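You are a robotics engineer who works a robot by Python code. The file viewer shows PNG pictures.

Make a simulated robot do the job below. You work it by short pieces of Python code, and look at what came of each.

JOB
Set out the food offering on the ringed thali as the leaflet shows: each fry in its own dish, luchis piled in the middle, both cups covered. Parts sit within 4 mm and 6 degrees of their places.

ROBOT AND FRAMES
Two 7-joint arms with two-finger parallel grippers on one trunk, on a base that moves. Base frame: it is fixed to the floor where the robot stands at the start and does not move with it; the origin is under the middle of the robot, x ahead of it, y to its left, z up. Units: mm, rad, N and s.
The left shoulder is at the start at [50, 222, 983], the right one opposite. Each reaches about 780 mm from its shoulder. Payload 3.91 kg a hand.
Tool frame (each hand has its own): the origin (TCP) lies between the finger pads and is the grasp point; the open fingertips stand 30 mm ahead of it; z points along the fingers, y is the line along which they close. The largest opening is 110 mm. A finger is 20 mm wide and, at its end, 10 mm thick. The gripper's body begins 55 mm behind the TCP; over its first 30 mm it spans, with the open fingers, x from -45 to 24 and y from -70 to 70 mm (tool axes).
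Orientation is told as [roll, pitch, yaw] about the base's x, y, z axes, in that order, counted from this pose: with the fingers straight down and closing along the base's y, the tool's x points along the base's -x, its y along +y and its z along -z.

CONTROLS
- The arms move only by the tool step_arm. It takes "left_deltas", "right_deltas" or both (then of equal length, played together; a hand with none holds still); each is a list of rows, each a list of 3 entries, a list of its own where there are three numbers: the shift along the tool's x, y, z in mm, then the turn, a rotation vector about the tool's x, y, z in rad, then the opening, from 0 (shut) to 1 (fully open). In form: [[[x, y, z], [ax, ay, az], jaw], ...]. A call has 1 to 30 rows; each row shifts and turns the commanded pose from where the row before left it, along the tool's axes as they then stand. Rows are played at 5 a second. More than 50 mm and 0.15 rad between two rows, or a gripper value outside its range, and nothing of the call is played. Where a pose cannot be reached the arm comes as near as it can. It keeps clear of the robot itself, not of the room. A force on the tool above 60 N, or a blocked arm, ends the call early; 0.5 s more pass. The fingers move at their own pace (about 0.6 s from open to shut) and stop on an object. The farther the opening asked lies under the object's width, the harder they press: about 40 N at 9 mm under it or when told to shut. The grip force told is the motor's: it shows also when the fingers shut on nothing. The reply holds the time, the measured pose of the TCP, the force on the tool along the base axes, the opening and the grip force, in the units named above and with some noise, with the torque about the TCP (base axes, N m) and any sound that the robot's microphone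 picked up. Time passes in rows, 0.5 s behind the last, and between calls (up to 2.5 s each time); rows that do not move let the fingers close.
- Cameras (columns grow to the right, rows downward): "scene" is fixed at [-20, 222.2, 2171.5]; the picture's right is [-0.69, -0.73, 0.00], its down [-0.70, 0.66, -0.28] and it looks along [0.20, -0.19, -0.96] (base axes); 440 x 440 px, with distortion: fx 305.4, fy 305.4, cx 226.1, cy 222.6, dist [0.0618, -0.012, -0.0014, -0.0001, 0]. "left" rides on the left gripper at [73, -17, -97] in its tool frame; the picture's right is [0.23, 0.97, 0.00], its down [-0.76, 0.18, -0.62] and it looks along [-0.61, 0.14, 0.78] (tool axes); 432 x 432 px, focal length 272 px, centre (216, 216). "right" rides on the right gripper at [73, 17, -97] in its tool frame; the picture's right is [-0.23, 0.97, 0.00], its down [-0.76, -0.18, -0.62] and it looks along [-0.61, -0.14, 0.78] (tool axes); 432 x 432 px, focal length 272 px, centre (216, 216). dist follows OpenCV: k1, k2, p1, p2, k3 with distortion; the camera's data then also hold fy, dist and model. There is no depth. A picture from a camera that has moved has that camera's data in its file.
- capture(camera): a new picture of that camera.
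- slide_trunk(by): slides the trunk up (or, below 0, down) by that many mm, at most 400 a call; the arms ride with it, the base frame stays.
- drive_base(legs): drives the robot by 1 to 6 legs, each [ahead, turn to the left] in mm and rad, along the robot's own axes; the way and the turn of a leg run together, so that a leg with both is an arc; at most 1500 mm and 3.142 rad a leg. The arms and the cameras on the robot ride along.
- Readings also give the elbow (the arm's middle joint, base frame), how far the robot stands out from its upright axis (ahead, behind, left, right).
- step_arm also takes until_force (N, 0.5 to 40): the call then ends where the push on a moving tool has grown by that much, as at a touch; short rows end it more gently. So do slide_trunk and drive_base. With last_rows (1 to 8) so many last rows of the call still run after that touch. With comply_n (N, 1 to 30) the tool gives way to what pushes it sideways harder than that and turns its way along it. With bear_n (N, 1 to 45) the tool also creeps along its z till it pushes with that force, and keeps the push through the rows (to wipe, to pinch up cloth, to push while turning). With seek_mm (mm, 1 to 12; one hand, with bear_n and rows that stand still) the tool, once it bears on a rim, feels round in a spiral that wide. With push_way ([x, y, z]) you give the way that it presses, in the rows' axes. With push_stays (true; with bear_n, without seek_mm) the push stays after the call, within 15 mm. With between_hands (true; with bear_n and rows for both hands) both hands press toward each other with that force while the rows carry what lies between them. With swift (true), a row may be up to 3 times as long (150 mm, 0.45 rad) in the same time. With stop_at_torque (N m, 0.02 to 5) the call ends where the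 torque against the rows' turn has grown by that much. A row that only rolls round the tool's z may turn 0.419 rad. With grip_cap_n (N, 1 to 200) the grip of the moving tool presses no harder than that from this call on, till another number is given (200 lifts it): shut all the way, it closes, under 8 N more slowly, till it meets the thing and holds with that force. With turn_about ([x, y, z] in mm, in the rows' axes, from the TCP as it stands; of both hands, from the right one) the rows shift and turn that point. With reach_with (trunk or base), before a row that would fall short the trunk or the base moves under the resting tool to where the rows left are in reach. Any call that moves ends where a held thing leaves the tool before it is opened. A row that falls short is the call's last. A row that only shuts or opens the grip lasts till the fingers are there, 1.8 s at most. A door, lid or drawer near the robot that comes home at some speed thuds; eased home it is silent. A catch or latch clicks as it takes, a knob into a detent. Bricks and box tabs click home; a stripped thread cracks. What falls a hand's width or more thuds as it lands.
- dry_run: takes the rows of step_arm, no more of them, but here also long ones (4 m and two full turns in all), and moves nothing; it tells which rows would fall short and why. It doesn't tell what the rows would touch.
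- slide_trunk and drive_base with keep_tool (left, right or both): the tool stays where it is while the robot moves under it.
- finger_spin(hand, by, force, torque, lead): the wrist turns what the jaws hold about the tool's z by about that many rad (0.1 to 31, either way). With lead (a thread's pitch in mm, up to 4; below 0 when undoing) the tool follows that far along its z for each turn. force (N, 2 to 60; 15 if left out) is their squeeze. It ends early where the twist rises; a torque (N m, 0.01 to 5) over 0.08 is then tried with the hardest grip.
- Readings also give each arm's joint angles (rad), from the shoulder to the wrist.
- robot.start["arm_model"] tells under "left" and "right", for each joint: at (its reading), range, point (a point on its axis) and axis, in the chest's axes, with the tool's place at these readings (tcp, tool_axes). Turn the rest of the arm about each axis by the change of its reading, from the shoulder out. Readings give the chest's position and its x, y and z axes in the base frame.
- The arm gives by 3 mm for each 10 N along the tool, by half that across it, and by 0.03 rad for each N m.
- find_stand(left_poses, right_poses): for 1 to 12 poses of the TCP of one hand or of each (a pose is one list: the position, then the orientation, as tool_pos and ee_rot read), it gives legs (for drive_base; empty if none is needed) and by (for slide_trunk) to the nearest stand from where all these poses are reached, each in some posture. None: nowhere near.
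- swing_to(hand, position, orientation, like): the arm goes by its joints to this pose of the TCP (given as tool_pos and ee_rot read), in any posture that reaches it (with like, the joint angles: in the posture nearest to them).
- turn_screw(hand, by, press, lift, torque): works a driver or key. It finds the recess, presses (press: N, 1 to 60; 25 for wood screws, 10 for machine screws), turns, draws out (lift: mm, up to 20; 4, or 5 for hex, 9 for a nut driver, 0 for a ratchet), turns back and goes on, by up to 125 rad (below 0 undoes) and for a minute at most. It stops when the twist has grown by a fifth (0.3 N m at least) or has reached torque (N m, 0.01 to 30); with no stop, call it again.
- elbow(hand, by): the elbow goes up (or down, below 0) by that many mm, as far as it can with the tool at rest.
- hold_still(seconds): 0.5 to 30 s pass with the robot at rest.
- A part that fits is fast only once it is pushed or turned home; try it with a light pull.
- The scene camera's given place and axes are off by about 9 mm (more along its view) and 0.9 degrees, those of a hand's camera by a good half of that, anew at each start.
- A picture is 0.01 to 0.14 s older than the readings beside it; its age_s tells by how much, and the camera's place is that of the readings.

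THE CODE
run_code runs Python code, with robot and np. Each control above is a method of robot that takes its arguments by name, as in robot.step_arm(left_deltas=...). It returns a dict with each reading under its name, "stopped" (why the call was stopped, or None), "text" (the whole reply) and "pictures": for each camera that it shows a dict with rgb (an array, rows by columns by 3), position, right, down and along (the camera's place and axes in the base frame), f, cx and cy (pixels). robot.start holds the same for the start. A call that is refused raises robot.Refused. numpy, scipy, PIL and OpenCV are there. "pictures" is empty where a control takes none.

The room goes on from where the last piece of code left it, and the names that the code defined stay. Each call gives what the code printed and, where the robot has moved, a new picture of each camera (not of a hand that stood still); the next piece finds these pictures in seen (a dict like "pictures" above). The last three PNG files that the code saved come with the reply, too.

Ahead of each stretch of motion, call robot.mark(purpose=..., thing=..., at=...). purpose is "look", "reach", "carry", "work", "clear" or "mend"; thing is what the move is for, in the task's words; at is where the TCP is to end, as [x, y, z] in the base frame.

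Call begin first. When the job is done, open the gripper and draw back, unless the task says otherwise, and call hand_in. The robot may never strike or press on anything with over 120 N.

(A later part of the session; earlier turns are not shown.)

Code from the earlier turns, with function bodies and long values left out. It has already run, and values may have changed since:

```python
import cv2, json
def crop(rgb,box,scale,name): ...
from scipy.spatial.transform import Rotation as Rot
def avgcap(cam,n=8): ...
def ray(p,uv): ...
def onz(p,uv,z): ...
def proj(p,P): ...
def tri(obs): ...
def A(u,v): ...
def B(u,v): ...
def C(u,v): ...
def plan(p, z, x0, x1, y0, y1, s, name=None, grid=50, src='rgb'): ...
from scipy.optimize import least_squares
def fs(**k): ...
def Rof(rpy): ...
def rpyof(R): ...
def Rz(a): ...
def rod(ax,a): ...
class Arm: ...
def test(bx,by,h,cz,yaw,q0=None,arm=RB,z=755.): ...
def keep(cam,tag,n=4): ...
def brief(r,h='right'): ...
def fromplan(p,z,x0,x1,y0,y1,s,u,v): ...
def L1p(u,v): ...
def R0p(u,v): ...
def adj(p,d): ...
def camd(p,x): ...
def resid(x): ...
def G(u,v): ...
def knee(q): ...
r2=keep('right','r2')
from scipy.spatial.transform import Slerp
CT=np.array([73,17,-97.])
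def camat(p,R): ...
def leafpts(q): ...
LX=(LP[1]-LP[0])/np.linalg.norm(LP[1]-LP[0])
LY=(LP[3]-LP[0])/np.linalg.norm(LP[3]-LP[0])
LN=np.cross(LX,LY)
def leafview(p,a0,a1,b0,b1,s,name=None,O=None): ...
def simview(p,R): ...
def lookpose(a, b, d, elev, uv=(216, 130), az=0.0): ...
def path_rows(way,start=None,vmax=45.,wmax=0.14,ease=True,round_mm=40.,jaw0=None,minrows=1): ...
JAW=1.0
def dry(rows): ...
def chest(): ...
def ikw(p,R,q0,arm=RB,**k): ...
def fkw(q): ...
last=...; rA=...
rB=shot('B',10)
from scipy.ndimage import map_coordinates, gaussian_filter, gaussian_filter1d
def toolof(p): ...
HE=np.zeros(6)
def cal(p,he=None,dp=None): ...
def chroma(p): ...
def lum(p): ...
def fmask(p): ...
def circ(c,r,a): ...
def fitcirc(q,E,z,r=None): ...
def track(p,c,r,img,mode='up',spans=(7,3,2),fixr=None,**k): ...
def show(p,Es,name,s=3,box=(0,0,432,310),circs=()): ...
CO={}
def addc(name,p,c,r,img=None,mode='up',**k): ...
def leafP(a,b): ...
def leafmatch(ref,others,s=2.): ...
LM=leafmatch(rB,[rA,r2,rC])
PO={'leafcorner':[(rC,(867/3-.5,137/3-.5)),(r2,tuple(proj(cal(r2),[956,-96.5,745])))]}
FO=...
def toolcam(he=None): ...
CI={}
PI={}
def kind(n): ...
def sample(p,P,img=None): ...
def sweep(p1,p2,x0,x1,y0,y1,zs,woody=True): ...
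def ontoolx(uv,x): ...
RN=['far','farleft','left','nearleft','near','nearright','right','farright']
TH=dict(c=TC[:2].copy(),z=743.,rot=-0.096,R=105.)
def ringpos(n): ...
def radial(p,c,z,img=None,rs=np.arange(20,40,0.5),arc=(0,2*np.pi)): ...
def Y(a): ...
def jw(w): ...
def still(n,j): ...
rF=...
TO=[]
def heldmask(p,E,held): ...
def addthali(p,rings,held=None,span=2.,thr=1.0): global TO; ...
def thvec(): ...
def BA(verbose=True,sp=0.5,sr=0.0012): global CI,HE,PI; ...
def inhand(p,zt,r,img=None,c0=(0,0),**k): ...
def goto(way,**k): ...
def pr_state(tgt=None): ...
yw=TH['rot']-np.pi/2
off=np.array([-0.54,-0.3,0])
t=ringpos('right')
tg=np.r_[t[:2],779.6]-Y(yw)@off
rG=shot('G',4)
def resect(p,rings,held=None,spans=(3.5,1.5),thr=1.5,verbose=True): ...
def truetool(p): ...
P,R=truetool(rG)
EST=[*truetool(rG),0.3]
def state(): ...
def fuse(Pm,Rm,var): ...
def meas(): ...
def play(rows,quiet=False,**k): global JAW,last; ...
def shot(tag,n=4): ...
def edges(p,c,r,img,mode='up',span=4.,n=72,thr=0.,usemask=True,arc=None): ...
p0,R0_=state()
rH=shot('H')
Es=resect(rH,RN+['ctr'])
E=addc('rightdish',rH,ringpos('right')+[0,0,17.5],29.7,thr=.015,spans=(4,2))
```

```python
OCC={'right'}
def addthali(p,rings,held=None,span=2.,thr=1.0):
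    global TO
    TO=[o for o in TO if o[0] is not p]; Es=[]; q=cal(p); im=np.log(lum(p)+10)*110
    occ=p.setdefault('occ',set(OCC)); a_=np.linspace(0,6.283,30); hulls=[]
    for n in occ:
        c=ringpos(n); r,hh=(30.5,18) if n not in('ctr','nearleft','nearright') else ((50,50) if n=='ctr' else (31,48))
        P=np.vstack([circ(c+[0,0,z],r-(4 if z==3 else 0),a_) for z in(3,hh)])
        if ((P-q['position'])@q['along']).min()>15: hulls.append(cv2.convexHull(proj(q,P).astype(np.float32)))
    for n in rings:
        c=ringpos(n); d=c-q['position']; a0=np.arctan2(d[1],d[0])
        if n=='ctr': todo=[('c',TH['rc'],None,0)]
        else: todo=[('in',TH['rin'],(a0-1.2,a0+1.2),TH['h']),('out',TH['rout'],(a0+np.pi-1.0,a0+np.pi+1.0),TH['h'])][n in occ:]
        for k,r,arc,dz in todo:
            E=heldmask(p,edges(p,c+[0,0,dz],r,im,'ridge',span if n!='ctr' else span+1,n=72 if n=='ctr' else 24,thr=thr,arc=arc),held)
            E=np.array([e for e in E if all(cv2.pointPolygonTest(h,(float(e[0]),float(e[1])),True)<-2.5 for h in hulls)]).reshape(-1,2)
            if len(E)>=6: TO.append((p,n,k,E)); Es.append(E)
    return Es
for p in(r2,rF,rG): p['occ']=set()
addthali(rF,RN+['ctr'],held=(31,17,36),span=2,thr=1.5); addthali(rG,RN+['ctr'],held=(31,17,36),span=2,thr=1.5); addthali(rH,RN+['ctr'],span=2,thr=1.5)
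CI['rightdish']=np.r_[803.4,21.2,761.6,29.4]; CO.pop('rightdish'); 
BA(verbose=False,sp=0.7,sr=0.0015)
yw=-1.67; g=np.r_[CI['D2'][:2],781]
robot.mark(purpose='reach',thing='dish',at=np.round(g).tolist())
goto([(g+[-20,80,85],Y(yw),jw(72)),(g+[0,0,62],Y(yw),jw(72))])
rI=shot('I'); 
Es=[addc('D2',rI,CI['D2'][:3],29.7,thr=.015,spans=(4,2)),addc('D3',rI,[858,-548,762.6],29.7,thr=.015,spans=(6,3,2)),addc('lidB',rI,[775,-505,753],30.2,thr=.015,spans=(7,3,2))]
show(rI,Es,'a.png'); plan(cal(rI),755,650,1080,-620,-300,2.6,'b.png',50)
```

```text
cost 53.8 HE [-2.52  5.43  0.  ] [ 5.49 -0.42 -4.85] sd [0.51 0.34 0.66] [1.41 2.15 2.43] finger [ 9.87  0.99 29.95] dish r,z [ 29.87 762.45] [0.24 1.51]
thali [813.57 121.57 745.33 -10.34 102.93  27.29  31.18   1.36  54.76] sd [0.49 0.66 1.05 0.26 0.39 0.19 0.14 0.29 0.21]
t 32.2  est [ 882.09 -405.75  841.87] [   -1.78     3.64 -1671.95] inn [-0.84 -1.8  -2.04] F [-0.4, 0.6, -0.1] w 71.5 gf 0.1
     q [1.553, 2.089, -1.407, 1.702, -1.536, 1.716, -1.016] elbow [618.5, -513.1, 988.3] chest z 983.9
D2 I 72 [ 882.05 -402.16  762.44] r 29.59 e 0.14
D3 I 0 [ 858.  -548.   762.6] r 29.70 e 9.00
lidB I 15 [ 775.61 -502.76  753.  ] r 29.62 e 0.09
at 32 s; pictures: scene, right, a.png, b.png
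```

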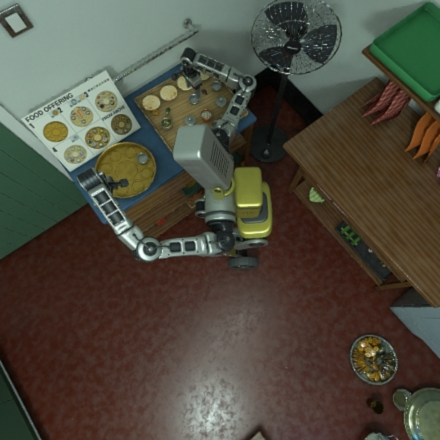

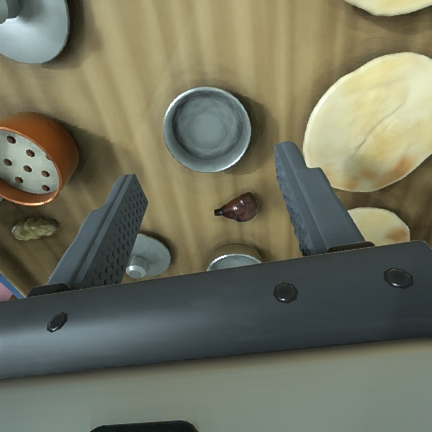

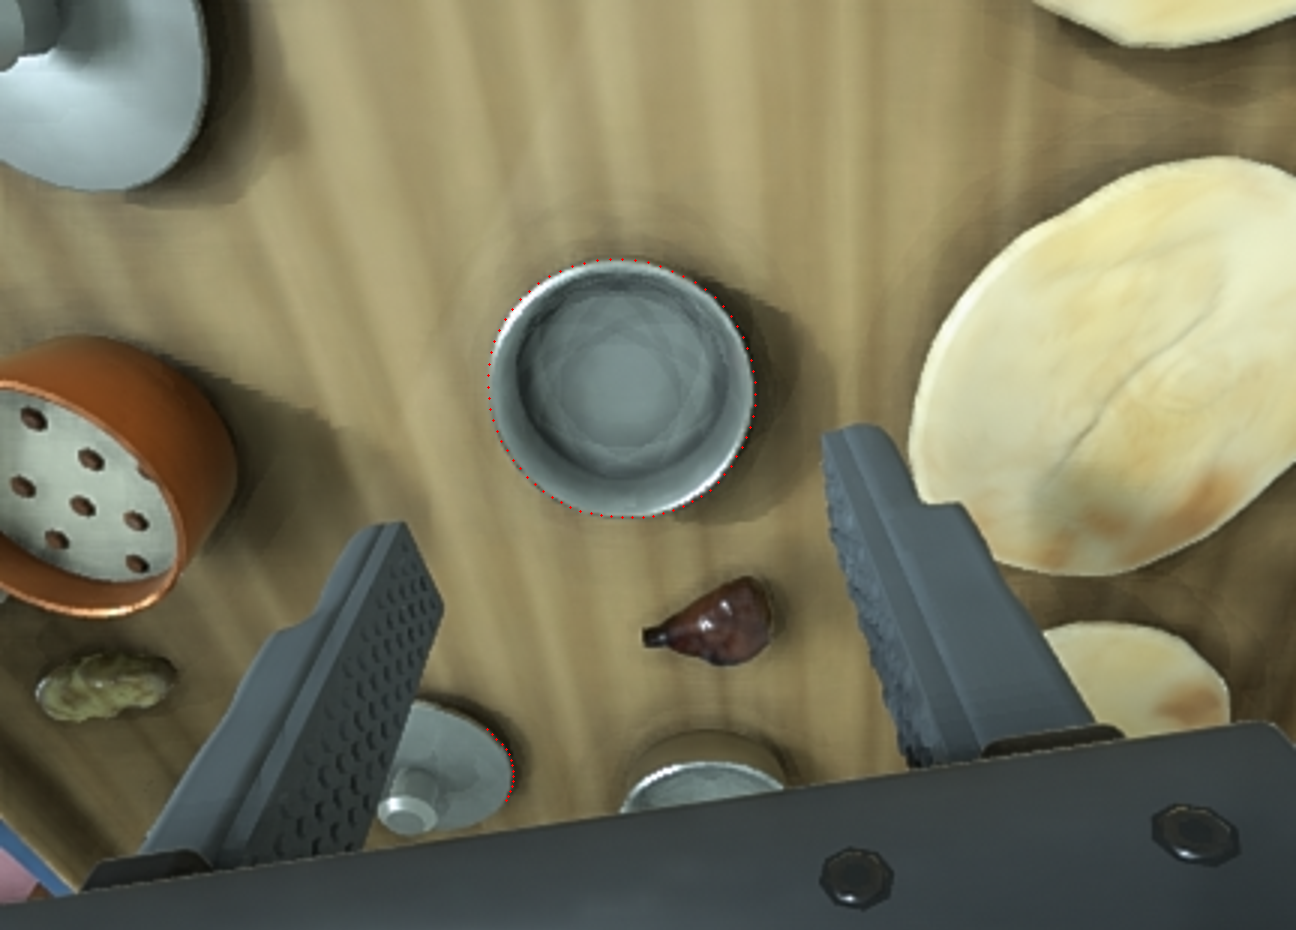

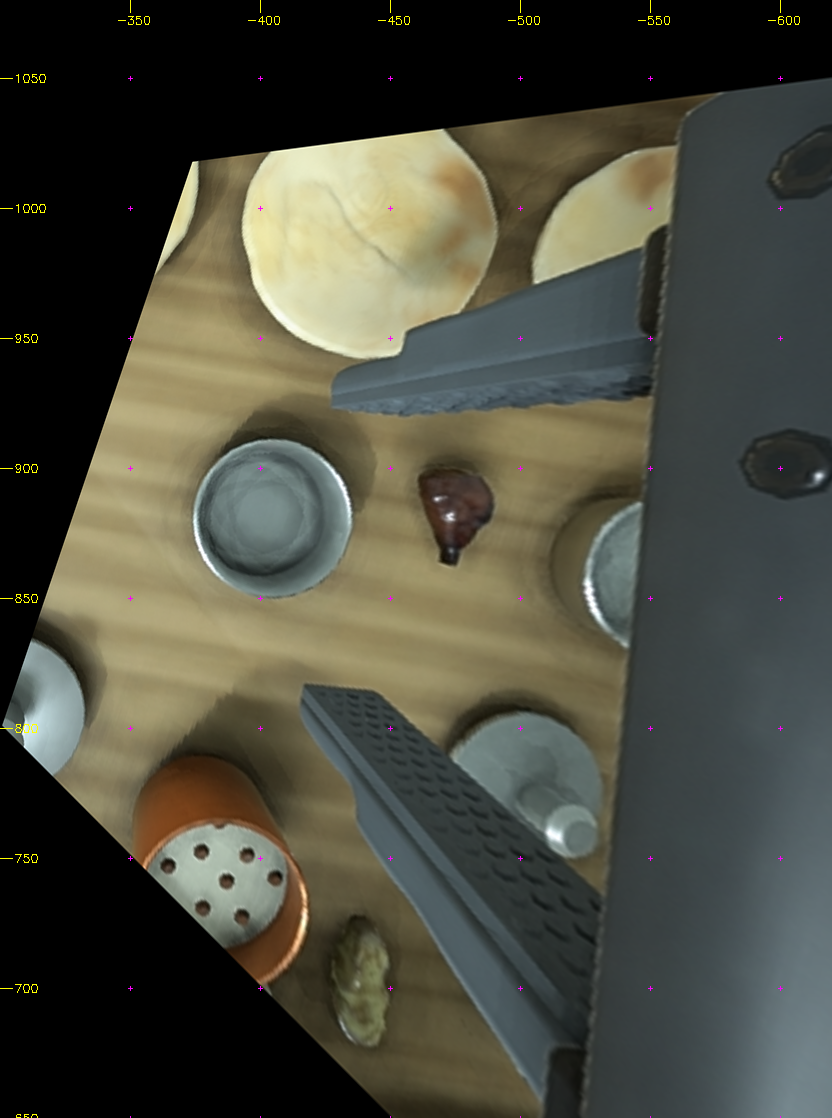

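```python
EST[0]=EST[0]-0.45*np.array([-0.84,-1.8,-2.04]); EST[1]=Y(-1.671)
NOW=[EST[0].copy(),EST[1].copy()]
def mix(Pa,Ra,Pb,Rb,k): return Pa+k*(Pb-Pa),Rot.from_rotvec(k*Rot.from_matrix(Rb@Ra.T).as_rotvec()).as_matrix()@Ra
def play(rows,quiet=False,**k):
    global last,JAW
    L=0
    for i in range(0,len(rows),30):
        ch=rows[i:i+30]; last=robot.step_arm(right_deltas=ch,**k); JAW=ch[-1][2]
        for d,w,j in ch:
            EST[0]=EST[0]+EST[1]@np.array(d); EST[1]=EST[1]@Rot.from_rotvec(w).as_matrix(); L+=np.linalg.norm(d)
        if last['stopped']: break
    Pm,Rm=meas(); inn=Pm-EST[0]
    if last['stopped'] or np.linalg.norm(inn)>4.5: EST[0],EST[1]=Pm,Rm; NOW[:]=[Pm,Rm]
    else:
        NOW[:]=mix(EST[0],EST[1],Pm,Rm,0.6)
        if L>1.5: EST[0],EST[1]=mix(EST[0],EST[1],Pm,Rm,0.25)
    print('t %.1f'%last['t'],'STOPPED: %s'%last['stopped'] if last['stopped'] else '','now',NOW[0],rpyof(NOW[1])*1000,'inn',inn,'F',last['right_force'],'w',last['right_width'],'gf',last['right_finger_force'])
    if not quiet: print('     q',last['right_joint angles'],'elbow',last['right_elbow'],'chest z',last['chest position'][2])
    extra=[l for l in last['text'].split('\n') if not l.startswith(('t:','left_','right_','trunk travel','robot x','stands out','chest ','right joints allow'))]
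    if extra: print('   ',extra)
    return last
def shot(tag,n=4):
    p=keep('right',tag,n); P,R=NOW; p.update(camat(P,R)); p['Rt']=R; p['tool']=(P,R); p['w']=last['right_width']; return p
import inspect
def path_rows(way,start=None,vmax=45.,wmax=0.14,ease=True,round_mm=40.,jaw0=None,minrows=1):
    p0,Rs=state() if start is None else start
    j0=JAW if jaw0 is None else jaw0
    Ps=[np.array(p0,float)]+[np.array(w[0],float) for w in way]; Rl=[Rs]+[w[1] for w in way]; Js=[j0]+[w[2] for w in way]
    rots=Rot.from_matrix(np.array(Rl))
    L=[max(np.linalg.norm(Ps[i+1]-Ps[i]),(rots[i].inv()*rots[i+1]).magnitude()*vmax/wmax,1e-3) for i in range(len(way))]
    s=np.r_[0,np.cumsum(L)]; N=800; ss=np.linspace(0,s[-1],N)
    P=np.stack([np.interp(ss,s,np.array(Ps)[:,k]) for k in range(3)],1)
    Q=Slerp(s,rots)(np.clip(ss,0,s[-1])).as_quat()
    for i in range(1,N):
        if Q[i]@Q[i-1]<0: Q[i]*=-1
    J=np.interp(ss,s,Js)
    if len(way)>1 and round_mm>0:
        k=int(min(N//3,round_mm/(s[-1]/N)))
        if k>1:
            ker=np.hanning(2*k+1); ker/=ker.sum()
            def sm(X):
                Xp=np.vstack([2*X[0]-X[k:0:-1],X,2*X[-1]-X[-2:-k-2:-1]])
                return np.stack([np.convolve(Xp[:,c],ker,'valid') for c in range(X.shape[1])],1)
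            P=sm(P); Q=sm(Q)
    Rr=Rot.from_quat(Q)
    d=np.maximum(np.linalg.norm(np.diff(P,axis=0),axis=1),(Rr[:-1].inv()*Rr[1:]).magnitude()*vmax/wmax)+1e-9
    c=np.r_[0,np.cumsum(d)]; T=c[-1]; n=max(minrows,1)
    while True:
        i=np.arange(n)
        w=np.minimum(1,np.minimum((i+0.8)/2.8,((n-i)/4.5)**1.4)) if ease else np.ones(n)
        st=w/w.sum()*T
        if st.max()<=vmax and (not ease or st[-1]<=vmax*0.17): break
        n+=1
    idx=np.interp(np.clip(np.cumsum(st),0,T),c,np.arange(N)); sl=Slerp(np.arange(N),Rr)
    rows=[];poses=[];pp=Ps[0];Rp=Rs
    for t in idx:
        pn=np.array([np.interp(t,np.arange(N),P[:,k]) for k in range(3)]); Rn=sl(min(t,N-1)).as_matrix(); j=float(np.clip(np.interp(t,np.arange(N),J),0,1))
        rows.append([(Rp.T@(pn-pp)).tolist(),Rot.from_matrix(Rp.T@Rn).as_rotvec().tolist(),j]); poses.append((pn,Rn)); pp,Rp=pn,Rn
    return rows,poses
def check(rows):
    txt=robot.dry_run(right_deltas=rows[:30])['text']
    if 'every row is in reach' not in txt: raise RuntimeError(txt)
def carry_way(t,R,zc,jaw,lift_side=None):
    p0,Rs=state(); t=np.array(t,float); d=t[:2]-p0[:2]; d/=np.linalg.norm(d)
    return [(np.r_[p0[:2],zc],Rs,jaw),(np.r_[t[:2],zc],R,jaw),(t,R,jaw)]
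def dish_pick(g,yw,name):
    robot.mark(purpose='reach',thing='dish',at=np.round(g).tolist())
    rows,_=path_rows([(g+[0,0,28],Y(yw),JAW),(g,Y(yw),JAW)],vmax=30,round_mm=15); check(rows)
    play(rows+still(2,jw(48)),grip_cap_n=15,quiet=True)
    assert 52<last['right_width']<60 and not last['stopped']
    return NOW[0][2]
def dish_carry(ring,yw,zp,zc=850):
    t=np.r_[ringpos(ring)[:2],zp-1.3]
    robot.mark(purpose='carry',thing='dish',at=np.round(t).tolist())
    rows,ps=path_rows(carry_way(t+[0,0,12],Y(yw),zc,JAW),round_mm=40); check(rows); play(rows)
    p=shot(ring+'_pre'); Es=resect(p,RN+['ctr'],held=(31,17,36))
    c,r,e,n=inhand(p,zp-CI['D2'][2],29.6,thr=.015,spans=(5,2)); P,R=truetool(p)
    print('   in hand',c,'r %.2f e %.2f n %d'%(r,e,n),'dish-ring',P+R@c-ringpos(ring))
    show(p,Es,'a.png',circs=[(P+R@c,r)]); return p,c
g=np.array([881.8,-402.8,781]); zp=dish_pick(g,-1.67,'D2')
yw=TH['rot']-np.pi/4
pp,ch=dish_carry('farright',yw,zp)
```

```text
t 35.7  now [ 881.56 -402.83  781.02] [    0.71     0.58 -1670.83] inn [-0.39 -0.04  0.04] F [-0.2, -0.2, -0.4] w 55.0 gf 12.3
t 39.2  now [878.11  41.75 791.76] [  -0.53    1.34 -889.47] inn [-0.57  0.14  0.05] F [-0.5, -0.3, -0.3] w 55.0 gf 11.7
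     q [1.454, 0.895, -1.401, 1.445, -1.649, 1.641, -0.873] elbow [800.0, -234.7, 963.2] chest z 983.8
   resect farright_pre [('far', 'in', 24), ('far', 'out', 15), ('right', 'out', 24), ('farright', 'out', 21), ('ctr', 'c', 24)] dp [-0.26 -0.12 -0.16] [-0.11  0.59 -1.28] cost 3.8
   in hand [-0.76 -0.51 18.58] r 29.94 e 0.07 n 46 dish-ring [-0.7  -0.98 27.67]
at 39 s; pictures: scene, right, a.png
```

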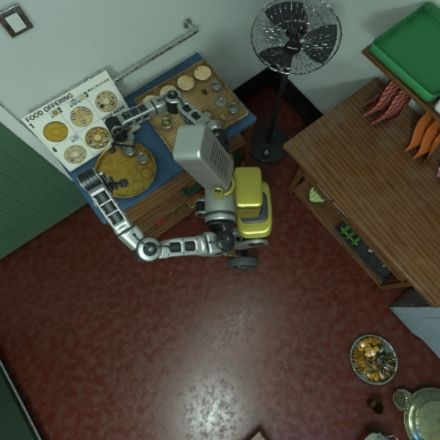

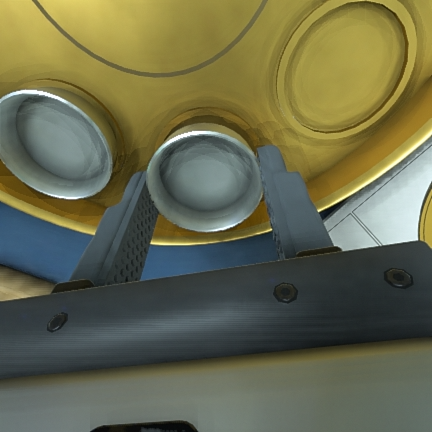

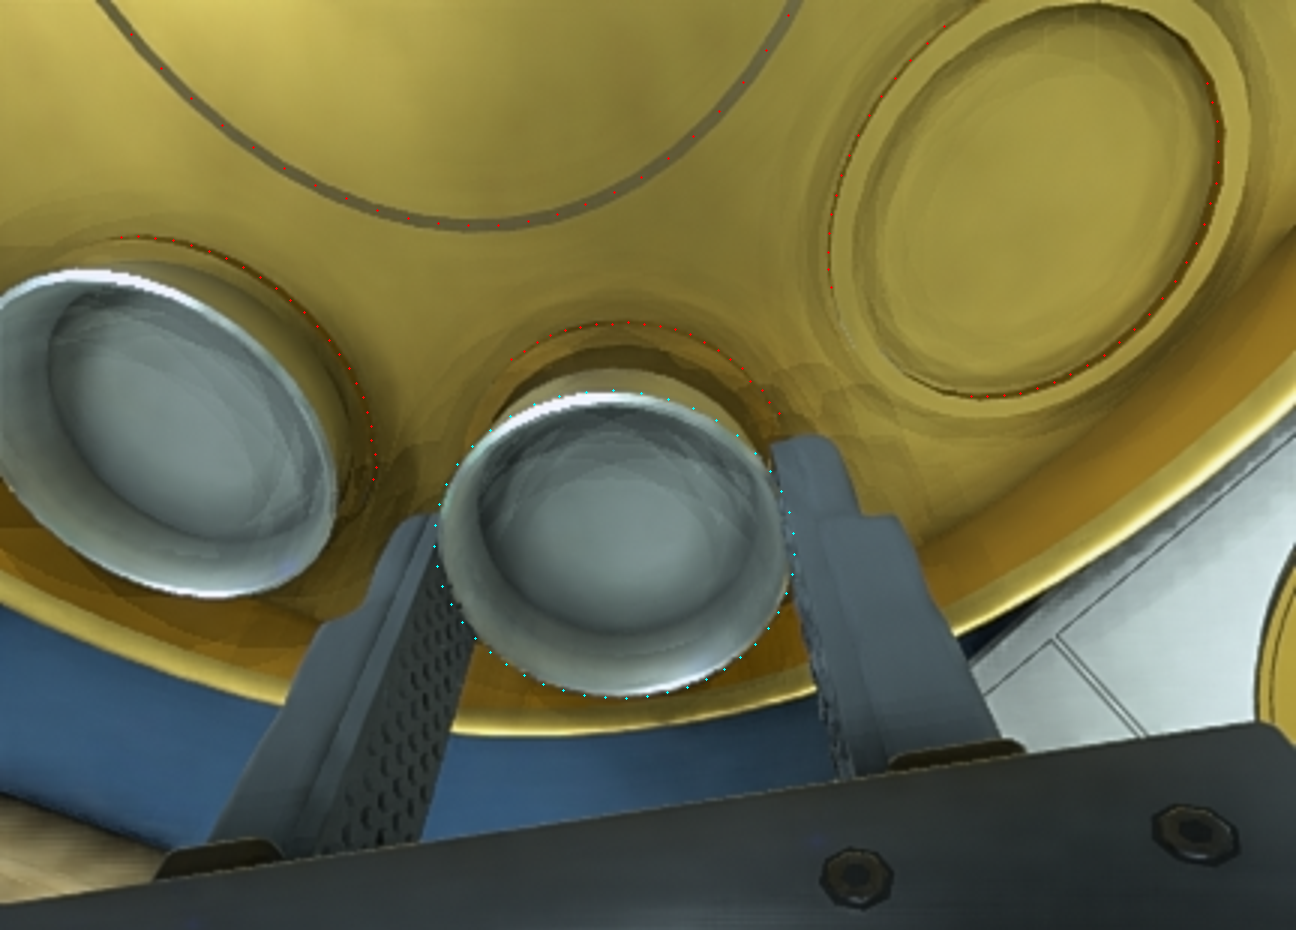

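```python
def BA(verbose=True,sp=0.55,sr=0.0013):
    global HE,CI,PI
    cn=list(CO); pn=list(PO); pics=[]
    for lst in list(CO.values())+list(PO.values())+[o for _,o in LM]+[[(o[0],0) for o in TO]]:
        for p,_ in lst:
            if not any(p is k for k in pics): pics.append(p)
    ix={id(p):i for i,p in enumerate(pics)}
    c0=[]
    for n in cn:
        if n in CI: c0.append(CI[n])
        else:
            p,E=CO[n][0]; c,r,_=fitcirc(cal(p),E,762.); c0.append(np.r_[c,r])
    p0=[PI[n] if n in PI else tri([(cal(p),uv) for p,uv in PO[n]])[0] for n in pn]
    x0=np.r_[HE,10,1,30,2,0,-0.028,np.concatenate([p.get('dp',np.zeros(6)) for p in pics]),np.ravel(c0),np.ravel(p0),29.7,763,thvec()]
    o1=12;o2=o1+6*len(pics);o3=o2+4*len(cn);o4=o3+3*len(pn);o5=o4+2
    prs=[[(o[0][1],uv) for _,o in LM for p,uv in o[1:] if p is p_] for p_ in(rA,r2)]
    def res(x,rep=False):
        he=x[:6]; Q=[cal(p,he,x[o1+6*i:o1+6*i+6]) for i,p in enumerate(pics)]
        r=[he[:3]/4,he[3:]/0.007,[(x[6]-10)/.3,(x[7]-1)/1,(x[8]-30)/.4],x[9:12]/[30,.1,.1],(x[o1:o2].reshape(-1,6)/[sp,sp,sp,sr,sr,sr]).ravel()]
        rf=np.ravel(proj(toolcam(he),[[sx*x[6],sy*(w/2+x[7]),x[8]] for w,sx,sy,_ in FO])-np.array([f[3] for f in FO])); r.append(rf/0.7)
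        N=LN+x[10]*LX+x[11]*LY; O=leafP(300,100)+x[9]*LN
        for p_,pr in zip((rA,r2),prs):
            q=Q[ix[id(rB)]]; d=ray(q,[a for a,b in pr]); P=q['position']+d*(((O-q['position'])@N)/(d@N))[:,None]
            r.append(np.ravel(proj(Q[ix[id(p_)]],P)-np.array([b for a,b in pr]))/0.3)
        info=[]
        def cres(p,E,c,rad,nm,sig=0.35):
            q=Q[ix[id(p)]]; P=np.atleast_2d(onz(q,E,c[2])); e=np.linalg.norm(P[:,:2]-c[:2],axis=1)-rad
            px=np.linalg.norm(c[:3]-q['position'])/272
            r.append((e/px-(0.45 if sig==0.5 else 0))/(sig*np.sqrt(max(len(E),10)/10)))
            if rep: info.append('%s/%s %.2f'%(nm,p['tag'],np.sqrt(np.mean(e**2))))
        t=x[o5:]
        for i,n in enumerate(cn):
            c=x[o2+4*i:o2+4*i+4]
            for p,E in CO[n]: cres(p,E,c[:3],c[3],n,0.5)
            if kind(n)=='dish': r.append([(c[3]-x[o4])/0.1,(c[2]-x[o4+1])/0.2])
            if n.endswith('dish'): r.append([(c[3]-x[o4])/0.1,(c[2]-t[2]-18)/0.4])
            if n.startswith('lid') and len(n)==4: r.append([(c[3]-30)/0.3,(c[2]-753)/1.5])
            r.append([(c[2]-765)/50])
        r.append([(t[7]-1.3)/0.4,(x[o4+1]-19.0-t[2])/0.6])
        for p,n,k,E in TO:
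            if n=='ctr': cres(p,E,t[:3],t[8],n,0.25)
            else:
                a=t[3]/100+RN.index(n)*np.pi/4
                cres(p,E,np.array([t[0]+t[4]*np.cos(a),t[1]+t[4]*np.sin(a),t[2]+t[7]]),t[5] if k=='in' else t[6],n+k,0.6)
        for i,n in enumerate(pn):
            for p,uv in PO[n]:
                e=proj(Q[ix[id(p)]],x[o3+3*i:o3+3*i+3])-uv; r.append(e/0.6)
        if rep: print(' '.join(info))
        return np.concatenate(r)
    xs=np.r_[[1,1,1,.003,.003,.003],1,1,1,1,.003,.003,[1,1,1,.003,.003,.003]*len(pics),np.ones(len(x0)-o2)]
    s=least_squares(res,x0,x_scale=xs,loss='soft_l1',f_scale=1.,max_nfev=12); x=s.x
    sd=np.sqrt(np.abs(np.diag(np.linalg.pinv(s.jac.T@s.jac))))
    HE=x[:6].copy()
    for i,p in enumerate(pics): p['dp']=x[o1+6*i:o1+6*i+6].copy()
    CI.update({n:x[o2+4*i:o2+4*i+4].copy() for i,n in enumerate(cn)}); PI={n:x[o3+3*i:o3+3*i+3].copy() for i,n in enumerate(pn)}
    t=x[o5:]; TH.update(c=t[:2].copy(),z=t[2],rot=t[3]/100,R=t[4],rin=t[5],rout=t[6],h=t[7],rc=t[8])
    print('cost %.1f HE'%s.cost,HE[:3],HE[3:]*1000,'sd',sd[:3],sd[3:6]*1000,'finger',x[6:9],'dish r,z',x[o4:o5],sd[o4:o5]); print('thali',t,'sd',sd[o5:])
    if verbose:
        for i,n in enumerate(cn): print(n,CI[n],'sd',sd[o2+4*i:o2+4*i+4])
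addc('rightdish',rH,[803.4,21.2,761.6],29.7,thr=.015,spans=(3,2)); addc('rightdish',pp,[803.4,21.2,761.6],29.7,thr=.015,spans=(4,2))
BA()
def dish_seat(p,ring,zp):
    c,r,e,n=inhand(p,zp-CI['D2'][2],29.6,thr=.015,spans=(5,2)); P,R=truetool(p); d=P+R@c-ringpos(ring); print('   dish-ring',d,'in hand',c,r)
    assert np.linalg.norm(d[:2])<5
    p0,Rs=state(); dz=P[2]-(zp-1.3)
    p1=p0-np.r_[d[:2],dz*0.55]; p2=p0-np.r_[d[:2],dz]
    rows,_=path_rows([(p1,Rs,JAW),(p2,Rs,JAW)],vmax=4.5,ease=False,round_mm=0)
    play(rows+still(2,JAW),quiet=True,until_force=5)
    p=shot(ring+'_seat',3); resect(p,RN+['ctr'],held=(31,17,36),verbose=False)
    c2,r,e,n=inhand(p,zp-CI['D2'][2],29.6,thr=.015,spans=(5,2)); P,R=truetool(p); d=P+R@c2-ringpos(ring); print('   seated: dish-ring',d,'in hand moved',c2-c,'r',r)
    global TO; TO=[o for o in TO if o[0] is not p]
    return d
d=dish_seat(pp,'farright',zp)
```

```text
rightdish H 72 [803.09  20.08 761.6 ] r 29.55 e 0.10
rightdish farright_pre 55 [802.48  19.49 761.6 ] r 29.59 e 0.08
cost 78.4 HE [-2.71  5.37  0.33] [ 5.54  0.14 -5.25] sd [0.44 0.3  0.57] [1.2  1.9  2.13] finger [ 9.86  0.89 30.  ] dish r,z [ 29.21 762.68] [0.15 0.92]
thali [813.53 121.56 744.75 -10.26 103.    27.32  31.18   1.44  54.83] sd [0.39 0.47 0.75 0.22 0.27 0.16 0.11 0.24 0.15]
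D1 [ 893.18 -332.15  762.72   29.31] sd [0.42 0.62 0.91 0.16]
D2 [ 882.53 -403.73  762.66   29.25] sd [0.5  0.89 0.93 0.16]
lidA [ 805.48 -304.71  753.19   29.85] sd [0.6  0.63 0.89 0.17]
cupS [ 862.37 -194.58  782.91   28.94] sd [0.44 0.75 1.71 0.22]
D4 [ 715.28 -288.    762.62   29.31] sd [0.87 0.95 0.94 0.21]
lidB [ 781.95 -495.37  762.5    28.87] sd [10.15 14.31 15.67  2.06]
rightdish [803.14  20.37 762.42  29.07] sd [0.37 0.46 0.83 0.13]
   dish-ring [-0.81 -0.59 28.4 ] in hand [-0.53 -0.43 18.36] 29.77806845975769
t 40.7  now [878.75  42.55 780.19] [  -1.52    1.43 -889.25] inn [-0.62  0.44  0.39] F [-0.2, 0.7, -0.3] w 55.0 gf 11.7
   seated: dish-ring [ 0.41 -0.53 16.84] in hand moved [0.04 0.05 0.  ] r 29.77453900445839
at 41 s; pictures: scene, right
```

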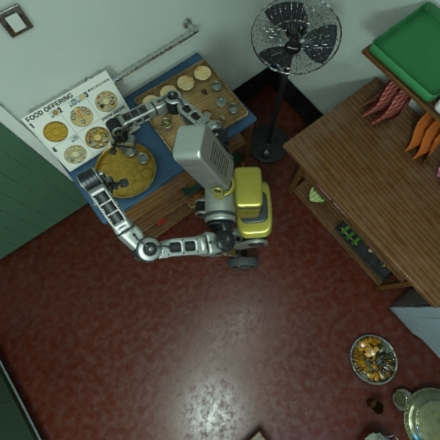

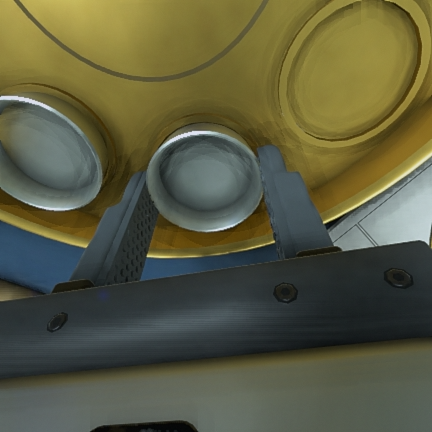

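```python
play([[[0,0,1.0],[0,0,0],JAW]]*3+still(2,JAW),until_force=2.5,quiet=True)
p=shot('t',3); resect(p,RN+['ctr'],held=(31,17,36),verbose=False); c2,r,e,n=inhand(p,18.36,29.6,thr=.015,spans=(5,2)); P,R=truetool(p); print(P,c2,r,P+R@c2-ringpos('farright')); TO=[o for o in TO if o[0] is not p]
print(last['text'])
```

```text
t 41.9 STOPPED: stopped in row 4 (right hand): the force on the tool changed by as much as was asked; the commanded pose now lies on the row's line, as far along as the tool got now [879.2   41.72 779.64] [   0.07    0.61 -889.64] inn [ 0.24 -0.68  2.58] F [0.7, 0.0, 0.1] w 55.0 gf 11.9
    ["stopped in row 4 (right hand): the force on the tool changed by as much as was asked; the commanded pose now lies on the row's line, as far along as the tool got"]
[879.04  41.78 779.09] [-0.48 -0.39 18.36] 29.78839740769325 [ 0.52 -0.48 15.98]
t: 41.9
left_tool_pos: [566.2, 260.9, 1067.1]
left_ee_rot: [0.001, 0.001, 0.837]
left_force: [-0.6, 0.2, 0.3]
left_moment: [0.01, 0.01, 0.02]
left_width: 110.1
left_finger_force: 0.0
left_joint angles: [2.08, 0.243, -1.429, 1.127, -1.204, 2.004, -2.14]
left_elbow: [309.1, 287.1, 1129.2]
right_tool_pos: [878.6, 42.7, 780.0]
right_ee_rot: [-0.001, 0.0, -0.889]
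right_force: [0.7, 0.0, 0.1]
right_moment: [0.03, -0.03, 0.01]
right_width: 55.0
right_finger_force: 11.9
right_joint angles: [1.431, 0.895, -1.407, 1.442, -1.663, 1.613, -0.878]
right_elbow: [804.1, -232.7, 958.0]
right joints allow a turn about the tool's z of: [3.84, -2.094]
trunk travel left (down, up): [-226.0, 257.0]
robot x, y, heading: [308.9, -124.3, 0.838]
stands out: [566.0, 293.0, 342.0, 507.0]
chest position: [307.0, -124.8, 983.8]
chest axes: [[0.6699, 0.7425, 0.0], [-0.7425, 0.6699, 0.0], [0.0, 0.0, 1.0]]
stopped in row 4 (right hand): the force on the tool changed by as much as was asked; the commanded pose now lies on the row's line, as far along as the tool got
at 42 s; pictures: scene
```

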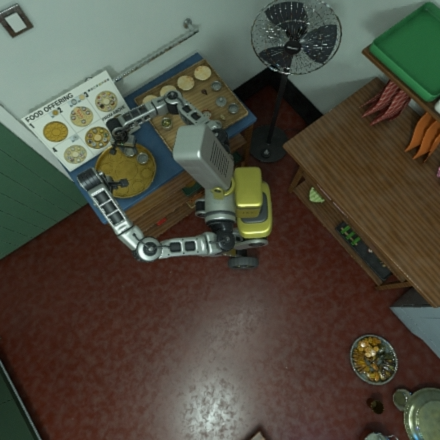

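```python
def release_to(thing,wopen,nxt,nthing,Rn,wn,zc=850,zh=None,nopen=2):
    """open, rise straight, go on to above the next thing"""
    p0,Rs=state(); nxt=np.array(nxt,float)
    robot.mark(purpose='clear',thing=thing,at=np.round(np.r_[p0[:2],zc]).tolist())
    play(still(nopen,jw(wopen)),quiet=True)
    zh=nxt[2]+58 if zh is None else zh
    robot.mark(purpose='reach',thing=nthing,at=np.round(nxt).tolist())
    rows,ps=path_rows([(np.r_[p0[:2],zc],Rs,jw(wopen)),(np.r_[nxt[:2]*0.75+p0[:2]*0.25,max(zc,zh)+5],mix(p0,Rs,p0,Rn,0.8)[1],jw(wn)),(np.r_[nxt[:2],zh],Rn,jw(wn))],round_mm=40); check(rows); play(rows)
OCC.add('farright'); CO.pop('lidB',None)
g=np.array([858,-548,781.])
release_to('dish',67,g,'dish',Y(-1.67),72)
rJ=shot('J')
Es=[addc('D3',rJ,[858,-548,762.6],29.6,thr=.015,spans=(12,5,2))]
show(rJ,Es,'a.png'); plan(cal(rJ),755,650,1080,-700,-420,2.6,'b.png',50)
```

```text
t 42.7  now [879.2   41.66 779.58] [   0.08    0.26 -889.7 ] inn [-0.   -0.11 -0.1 ] F [-0.2, -0.3, 0.5] w 66.9 gf 0.0
t 46.8  now [ 858.25 -548.12  839.05] [   -0.55     1.58 -1669.82] inn [ 0.42 -0.2   0.08] F [-0.2, -0.5, -0.1] w 72.0 gf 0.0
     q [1.527, 2.25, -1.417, 1.41, -1.56, 1.693, -1.473] elbow [574.7, -530.0, 990.6] chest z 983.5
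D3 J 72 [ 861.28 -544.8   762.6 ] r 29.41 e 0.16
at 47 s; pictures: scene, right, a.png, b.png
```

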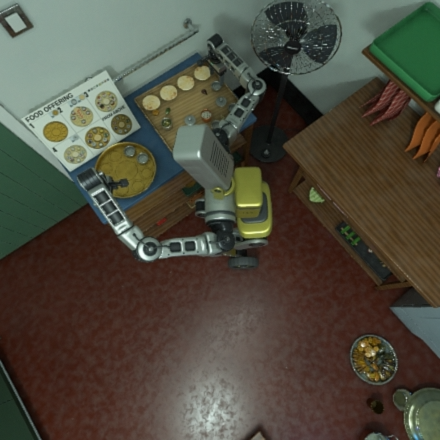

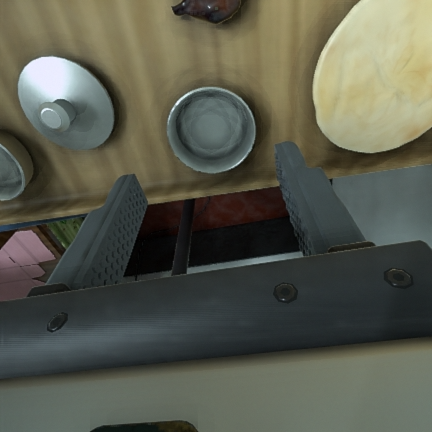

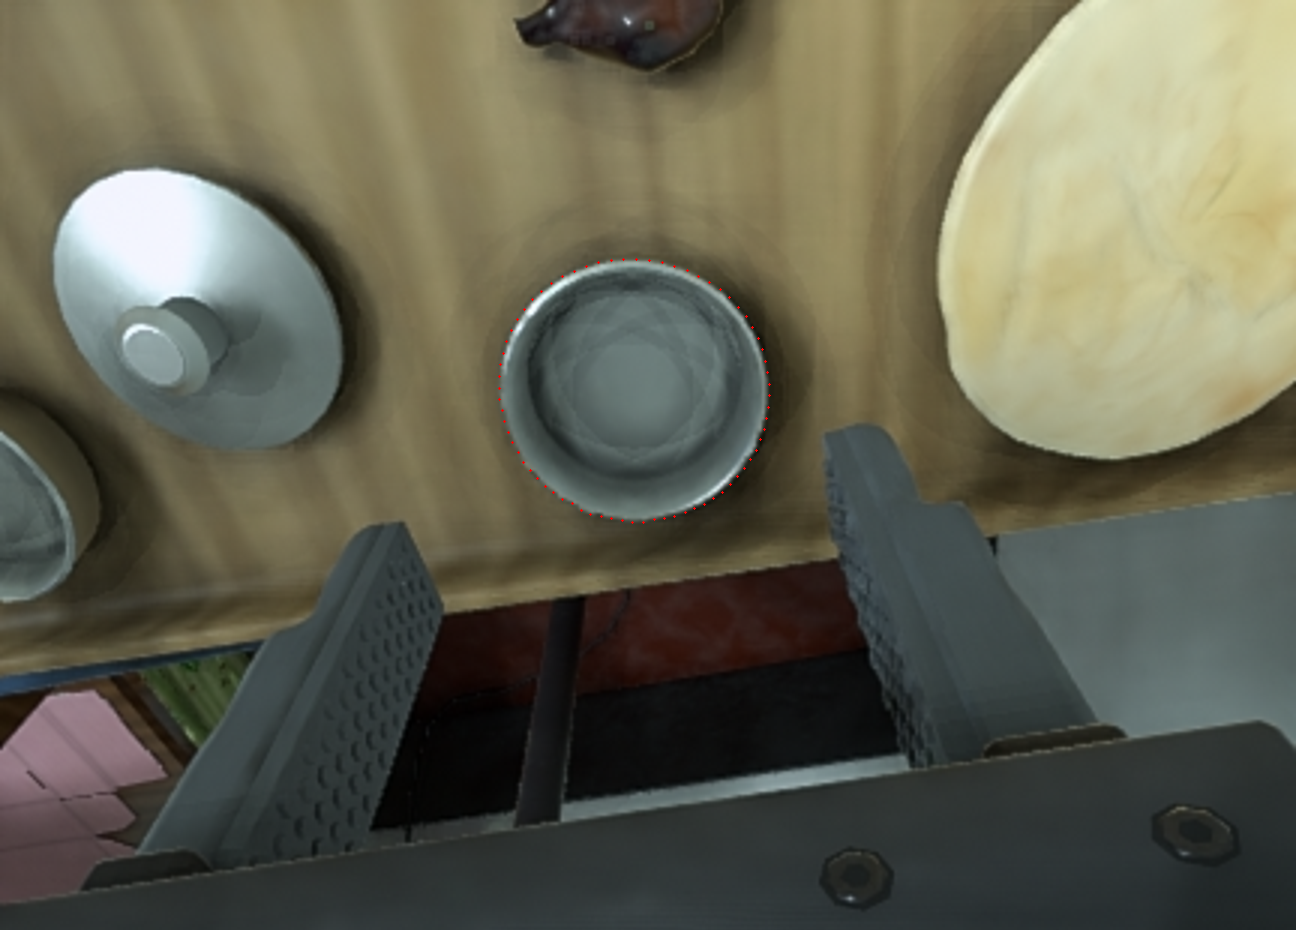

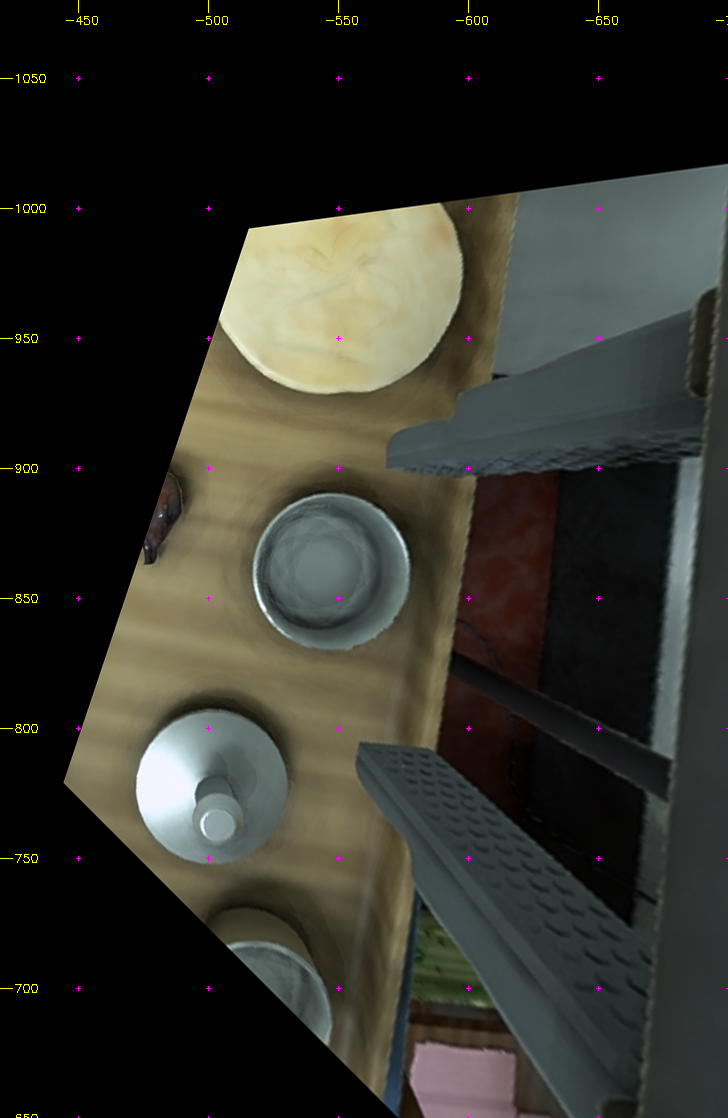

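```python
addc('lidB',rJ,[778,-502,753.2],30,thr=.015,spans=(6,3,2))
def dish_carry(ring,yw,zp,zc=850):
    t=np.r_[ringpos(ring)[:2],zp-1.9]
    robot.mark(purpose='carry',thing='dish',at=np.round(t).tolist())
    rows,ps=path_rows(carry_way(t+[0,0,12],Y(yw),zc,JAW),round_mm=40); check(rows); play(rows)
    p=shot(ring+'_pre'); Es=resect(p,RN+['ctr'],held=(31,17,36))
    c,r,e,n=inhand(p,zp-CI['D2'][2],29.6,thr=.015,spans=(5,2)); P,R=truetool(p)
    show(p,Es,'a.png',circs=[(P+R@c,r)]); return p,c
def dish_seat(p,ring,zp):
    c,r,e,n=inhand(p,zp-CI['D2'][2],29.6,thr=.015,spans=(5,2)); P,R=truetool(p); d=P+R@c-ringpos(ring); print('   dish-ring',d,'in hand',c,'r %.2f n %d'%(r,n))
    assert np.linalg.norm(d[:2])<5 and abs(r-29.7)<0.6
    p0,Rs=state(); dz=P[2]-(zp-2.2)
    p1=p0-np.r_[d[:2],dz*0.55]; p2=p0-np.r_[d[:2],dz]
    rows,_=path_rows([(p1,Rs,JAW),(p2,Rs,JAW)],vmax=4.5,ease=False,round_mm=0)
    play(rows,quiet=True,until_force=4)
    p=shot(ring+'_seat',3); resect(p,RN+['ctr'],held=(31,17,36),verbose=False)
    c2,r,e,n=inhand(p,zp-CI['D2'][2],29.6,thr=.015,spans=(5,2)); P,R=truetool(p); d=P+R@c2-ringpos(ring); print('   seated: dish-ring',d,'in hand moved',c2-c,'r %.2f'%r)
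    global TO; TO=[o for o in TO if o[0] is not p]
    return d
g=np.array([861.3,-544.8,781]); zp=dish_pick(g,-1.67,'D3')
pp,ch=dish_carry('far',TH['rot'],zp)
d=dish_seat(pp,'far',zp)
```

```text
lidB J 72 [ 776.25 -501.68  753.2 ] r 29.98 e 0.17
t 50.4  now [ 861.72 -544.09  781.48] [   -0.71     1.64 -1669.66] inn [0.7  1.19 0.8 ] F [0.6, -0.9, -0.2] w 54.8 gf 12.0
t 55.0  now [915.54 111.25 791.83] [  -0.32    2.62 -103.56] inn [-0.75  0.41  0.41] F [-0.3, -0.2, -0.2] w 54.7 gf 12.1
     q [1.484, 0.597, -1.393, 0.958, -1.7, 1.635, -1.848] elbow [792.0, -149.9, 965.4] chest z 983.8
   resect far_pre [('far', 'out', 14), ('farleft', 'in', 24), ('farleft', 'out', 19), ('farright', 'out', 20), ('ctr', 'c', 24)] dp [-0.51  0.06 -0.79] [ 0.18  0.09 -0.23] cost 5.8
   dish-ring [-0.18 -0.14 27.47] in hand [-0.89 -0.36 18.82] r 29.82 n 41
t 56.6  now [914.77 111.64 779.74] [   0.28    2.18 -100.19] inn [-2.02  0.66 -0.33] F [0.4, -1.1, 2.0] w 54.6 gf 11.8
   seated: dish-ring [-0.38 -0.16 16.37] in hand moved [-0.27  0.04  0.  ] r 29.75
at 57 s; pictures: scene, right, a.png
```

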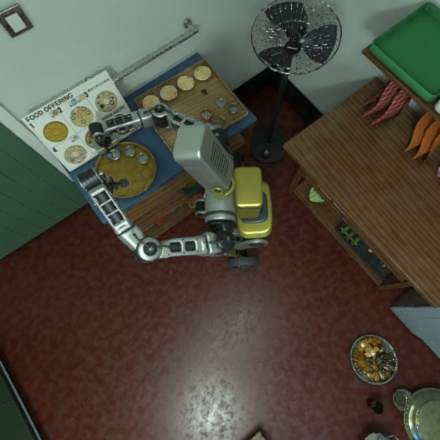

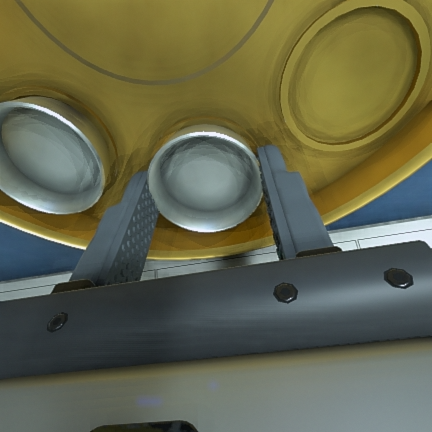

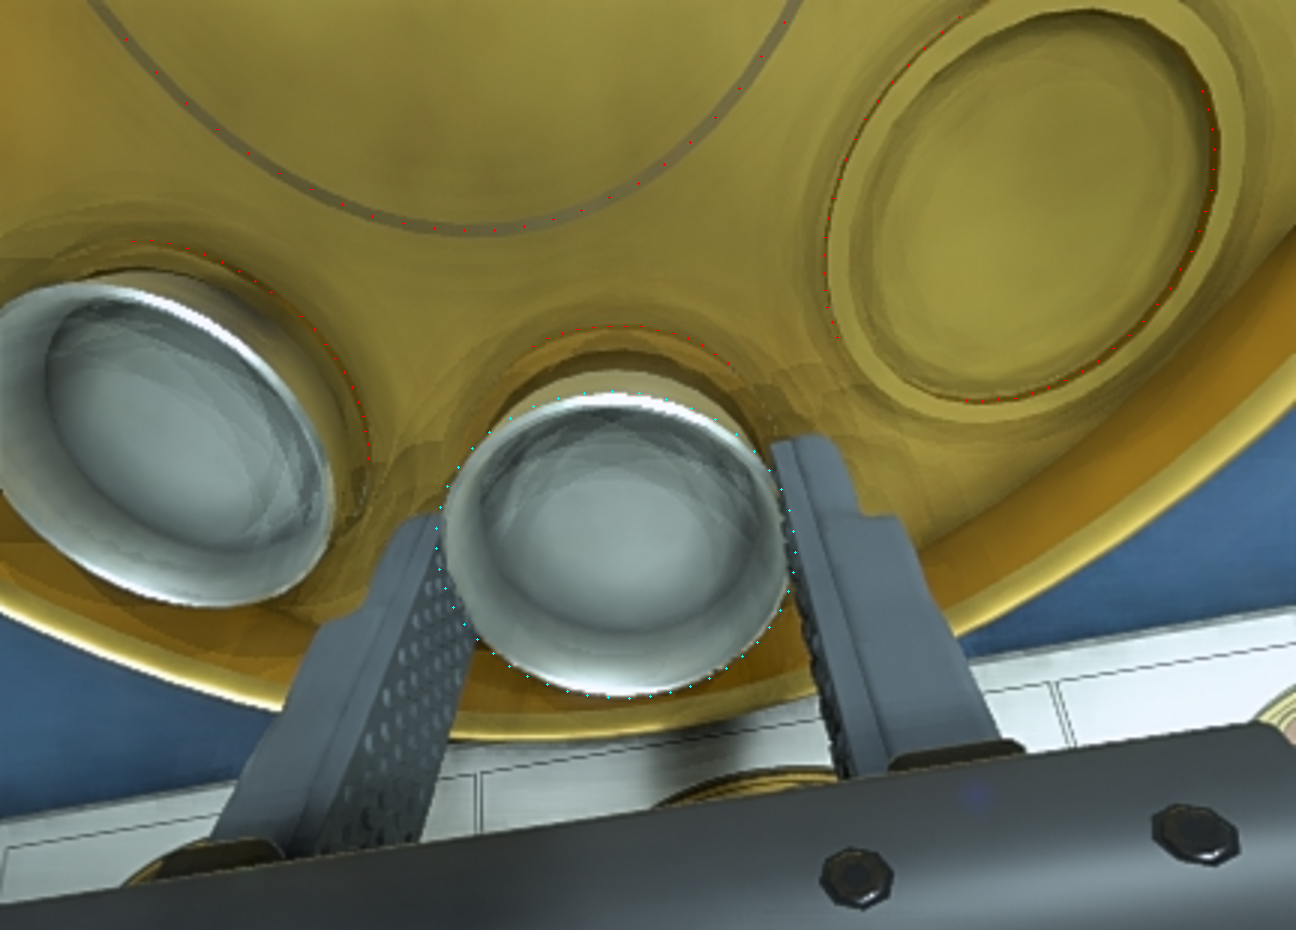

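```python
OCC.add('far')
g=np.array([697,-516,781.])
release_to('dish',67,g,'dish',Y(-2.1),72)
rK=shot('K')
Es=[addc('D6',rK,[697,-516,762.6],29.6,thr=.015,spans=(12,5,2))]
show(rK,Es,'a.png'); plan(cal(rK),755,570,850,-640,-380,3.4,'b.png',50)
```

```text
t 57.3  now [914.82 111.39 779.44] [  0.21   3.18 -99.48] inn [-1.08 -0.03 -0.68] F [-0.1, 0.0, -0.8] w 66.6 gf 0.0
Traceback (most recent call last):
  File "code38", line 4, in <module>
    release_to('dish',67,g,'dish',Y(-2.1),72)
    ~~~~~~~~~~^^^^^^^^^^^^^^^^^^^^^^^^^^^^^^^
  File "code36", line 9, in release_to
    rows,ps=path_rows([(np.r_[p0[:2],zc],Rs,jw(wopen)),(np.r_[nxt[:2]*0.75+p0[:2]*0.25,max(zc,zh)+5],mix(p0,Rs,p0,Rn,0.8)[1],jw(wn)),(np.r_[nxt[:2],zh],Rn,jw(wn))],round_mm=40); check(rows); play(rows)
                                                                                                                                                                                  ~~~~~^^^^^^
  File "code33", line 63, in check
    if 'every row is in reach' not in txt: raise RuntimeError(txt)
                                           ^^^^^^^^^^^^^^^^^^^^^^^
RuntimeError: right hand would fall short: row 16, 17, 18, 19 (row 16: joint 2, 6 at its end (1 is at the shoulder); short by 10.0 mm and 0.017 rad; another posture of the arm reaches the last pose; with reach_with the robot looks for a place from which the rows are in reach)
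at 57 s; pictures: scene, right
```

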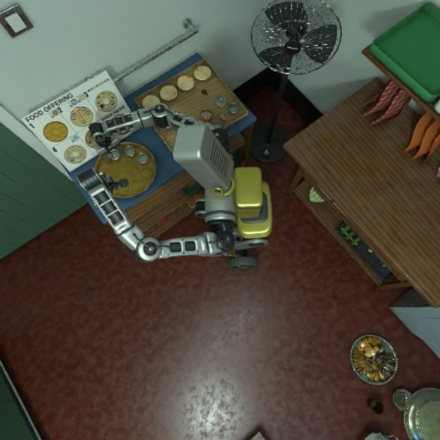

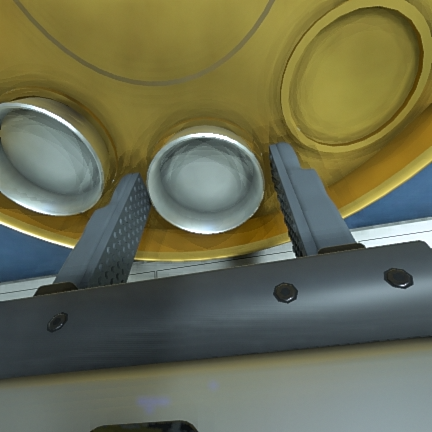

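```python
def travel(nxt,nthing,Rn,wn,zc=850,zh=None,mark=True):
    p0,Rs=state(); nxt=np.array(nxt,float); zh=nxt[2]+58 if zh is None else zh
    rows,ps=path_rows([(np.r_[p0[:2],zc],Rs,JAW),(np.r_[nxt[:2]*0.75+p0[:2]*0.25,max(zc,zh)+5],mix(p0,Rs,p0,Rn,0.8)[1],jw(wn)),(np.r_[nxt[:2],zh],Rn,jw(wn))],round_mm=40); check(rows)
    if mark: robot.mark(purpose='reach',thing=nthing,at=np.round(nxt).tolist())
    play(rows)
g=np.array([715.3,-288,781.])
travel(g,'dish',Y(-1.67),72)
rK=shot('K')
Es=[addc('D4',rK,[715.3,-288,762.6],29.6,thr=.015,spans=(8,4,2)),addc('D5',rK,[682,-383,762.6],29.6,thr=.015,spans=(8,4,2)),addc('lidA',rK,CI['lidA'][:3],30,thr=.015,spans=(4,2))]
show(rK,Es,'a.png'); plan(cal(rK),755,590,870,-500,-200,3.4,'b.png',50)
```

```text
t 60.9  now [ 715.46 -288.01  838.92] [    1.2      0.03 -1667.89] inn [ 0.26 -0.02 -0.13] F [-0.5, 0.2, 0.6] w 71.9 gf 0.0
     q [1.543, 2.281, -1.33, 2.51, -1.382, 1.684, -0.396] elbow [563.5, -531.4, 991.1] chest z 982.7
D4 K 72 [ 716.55 -287.69  762.6 ] r 29.67 e 0.17
D5 K 52 [ 682.52 -382.55  762.6 ] r 29.92 e 0.18
lidA K 53 [ 806.32 -305.11  753.19] r 30.34 e 0.09
at 61 s; pictures: scene, right, a.png, b.png
```

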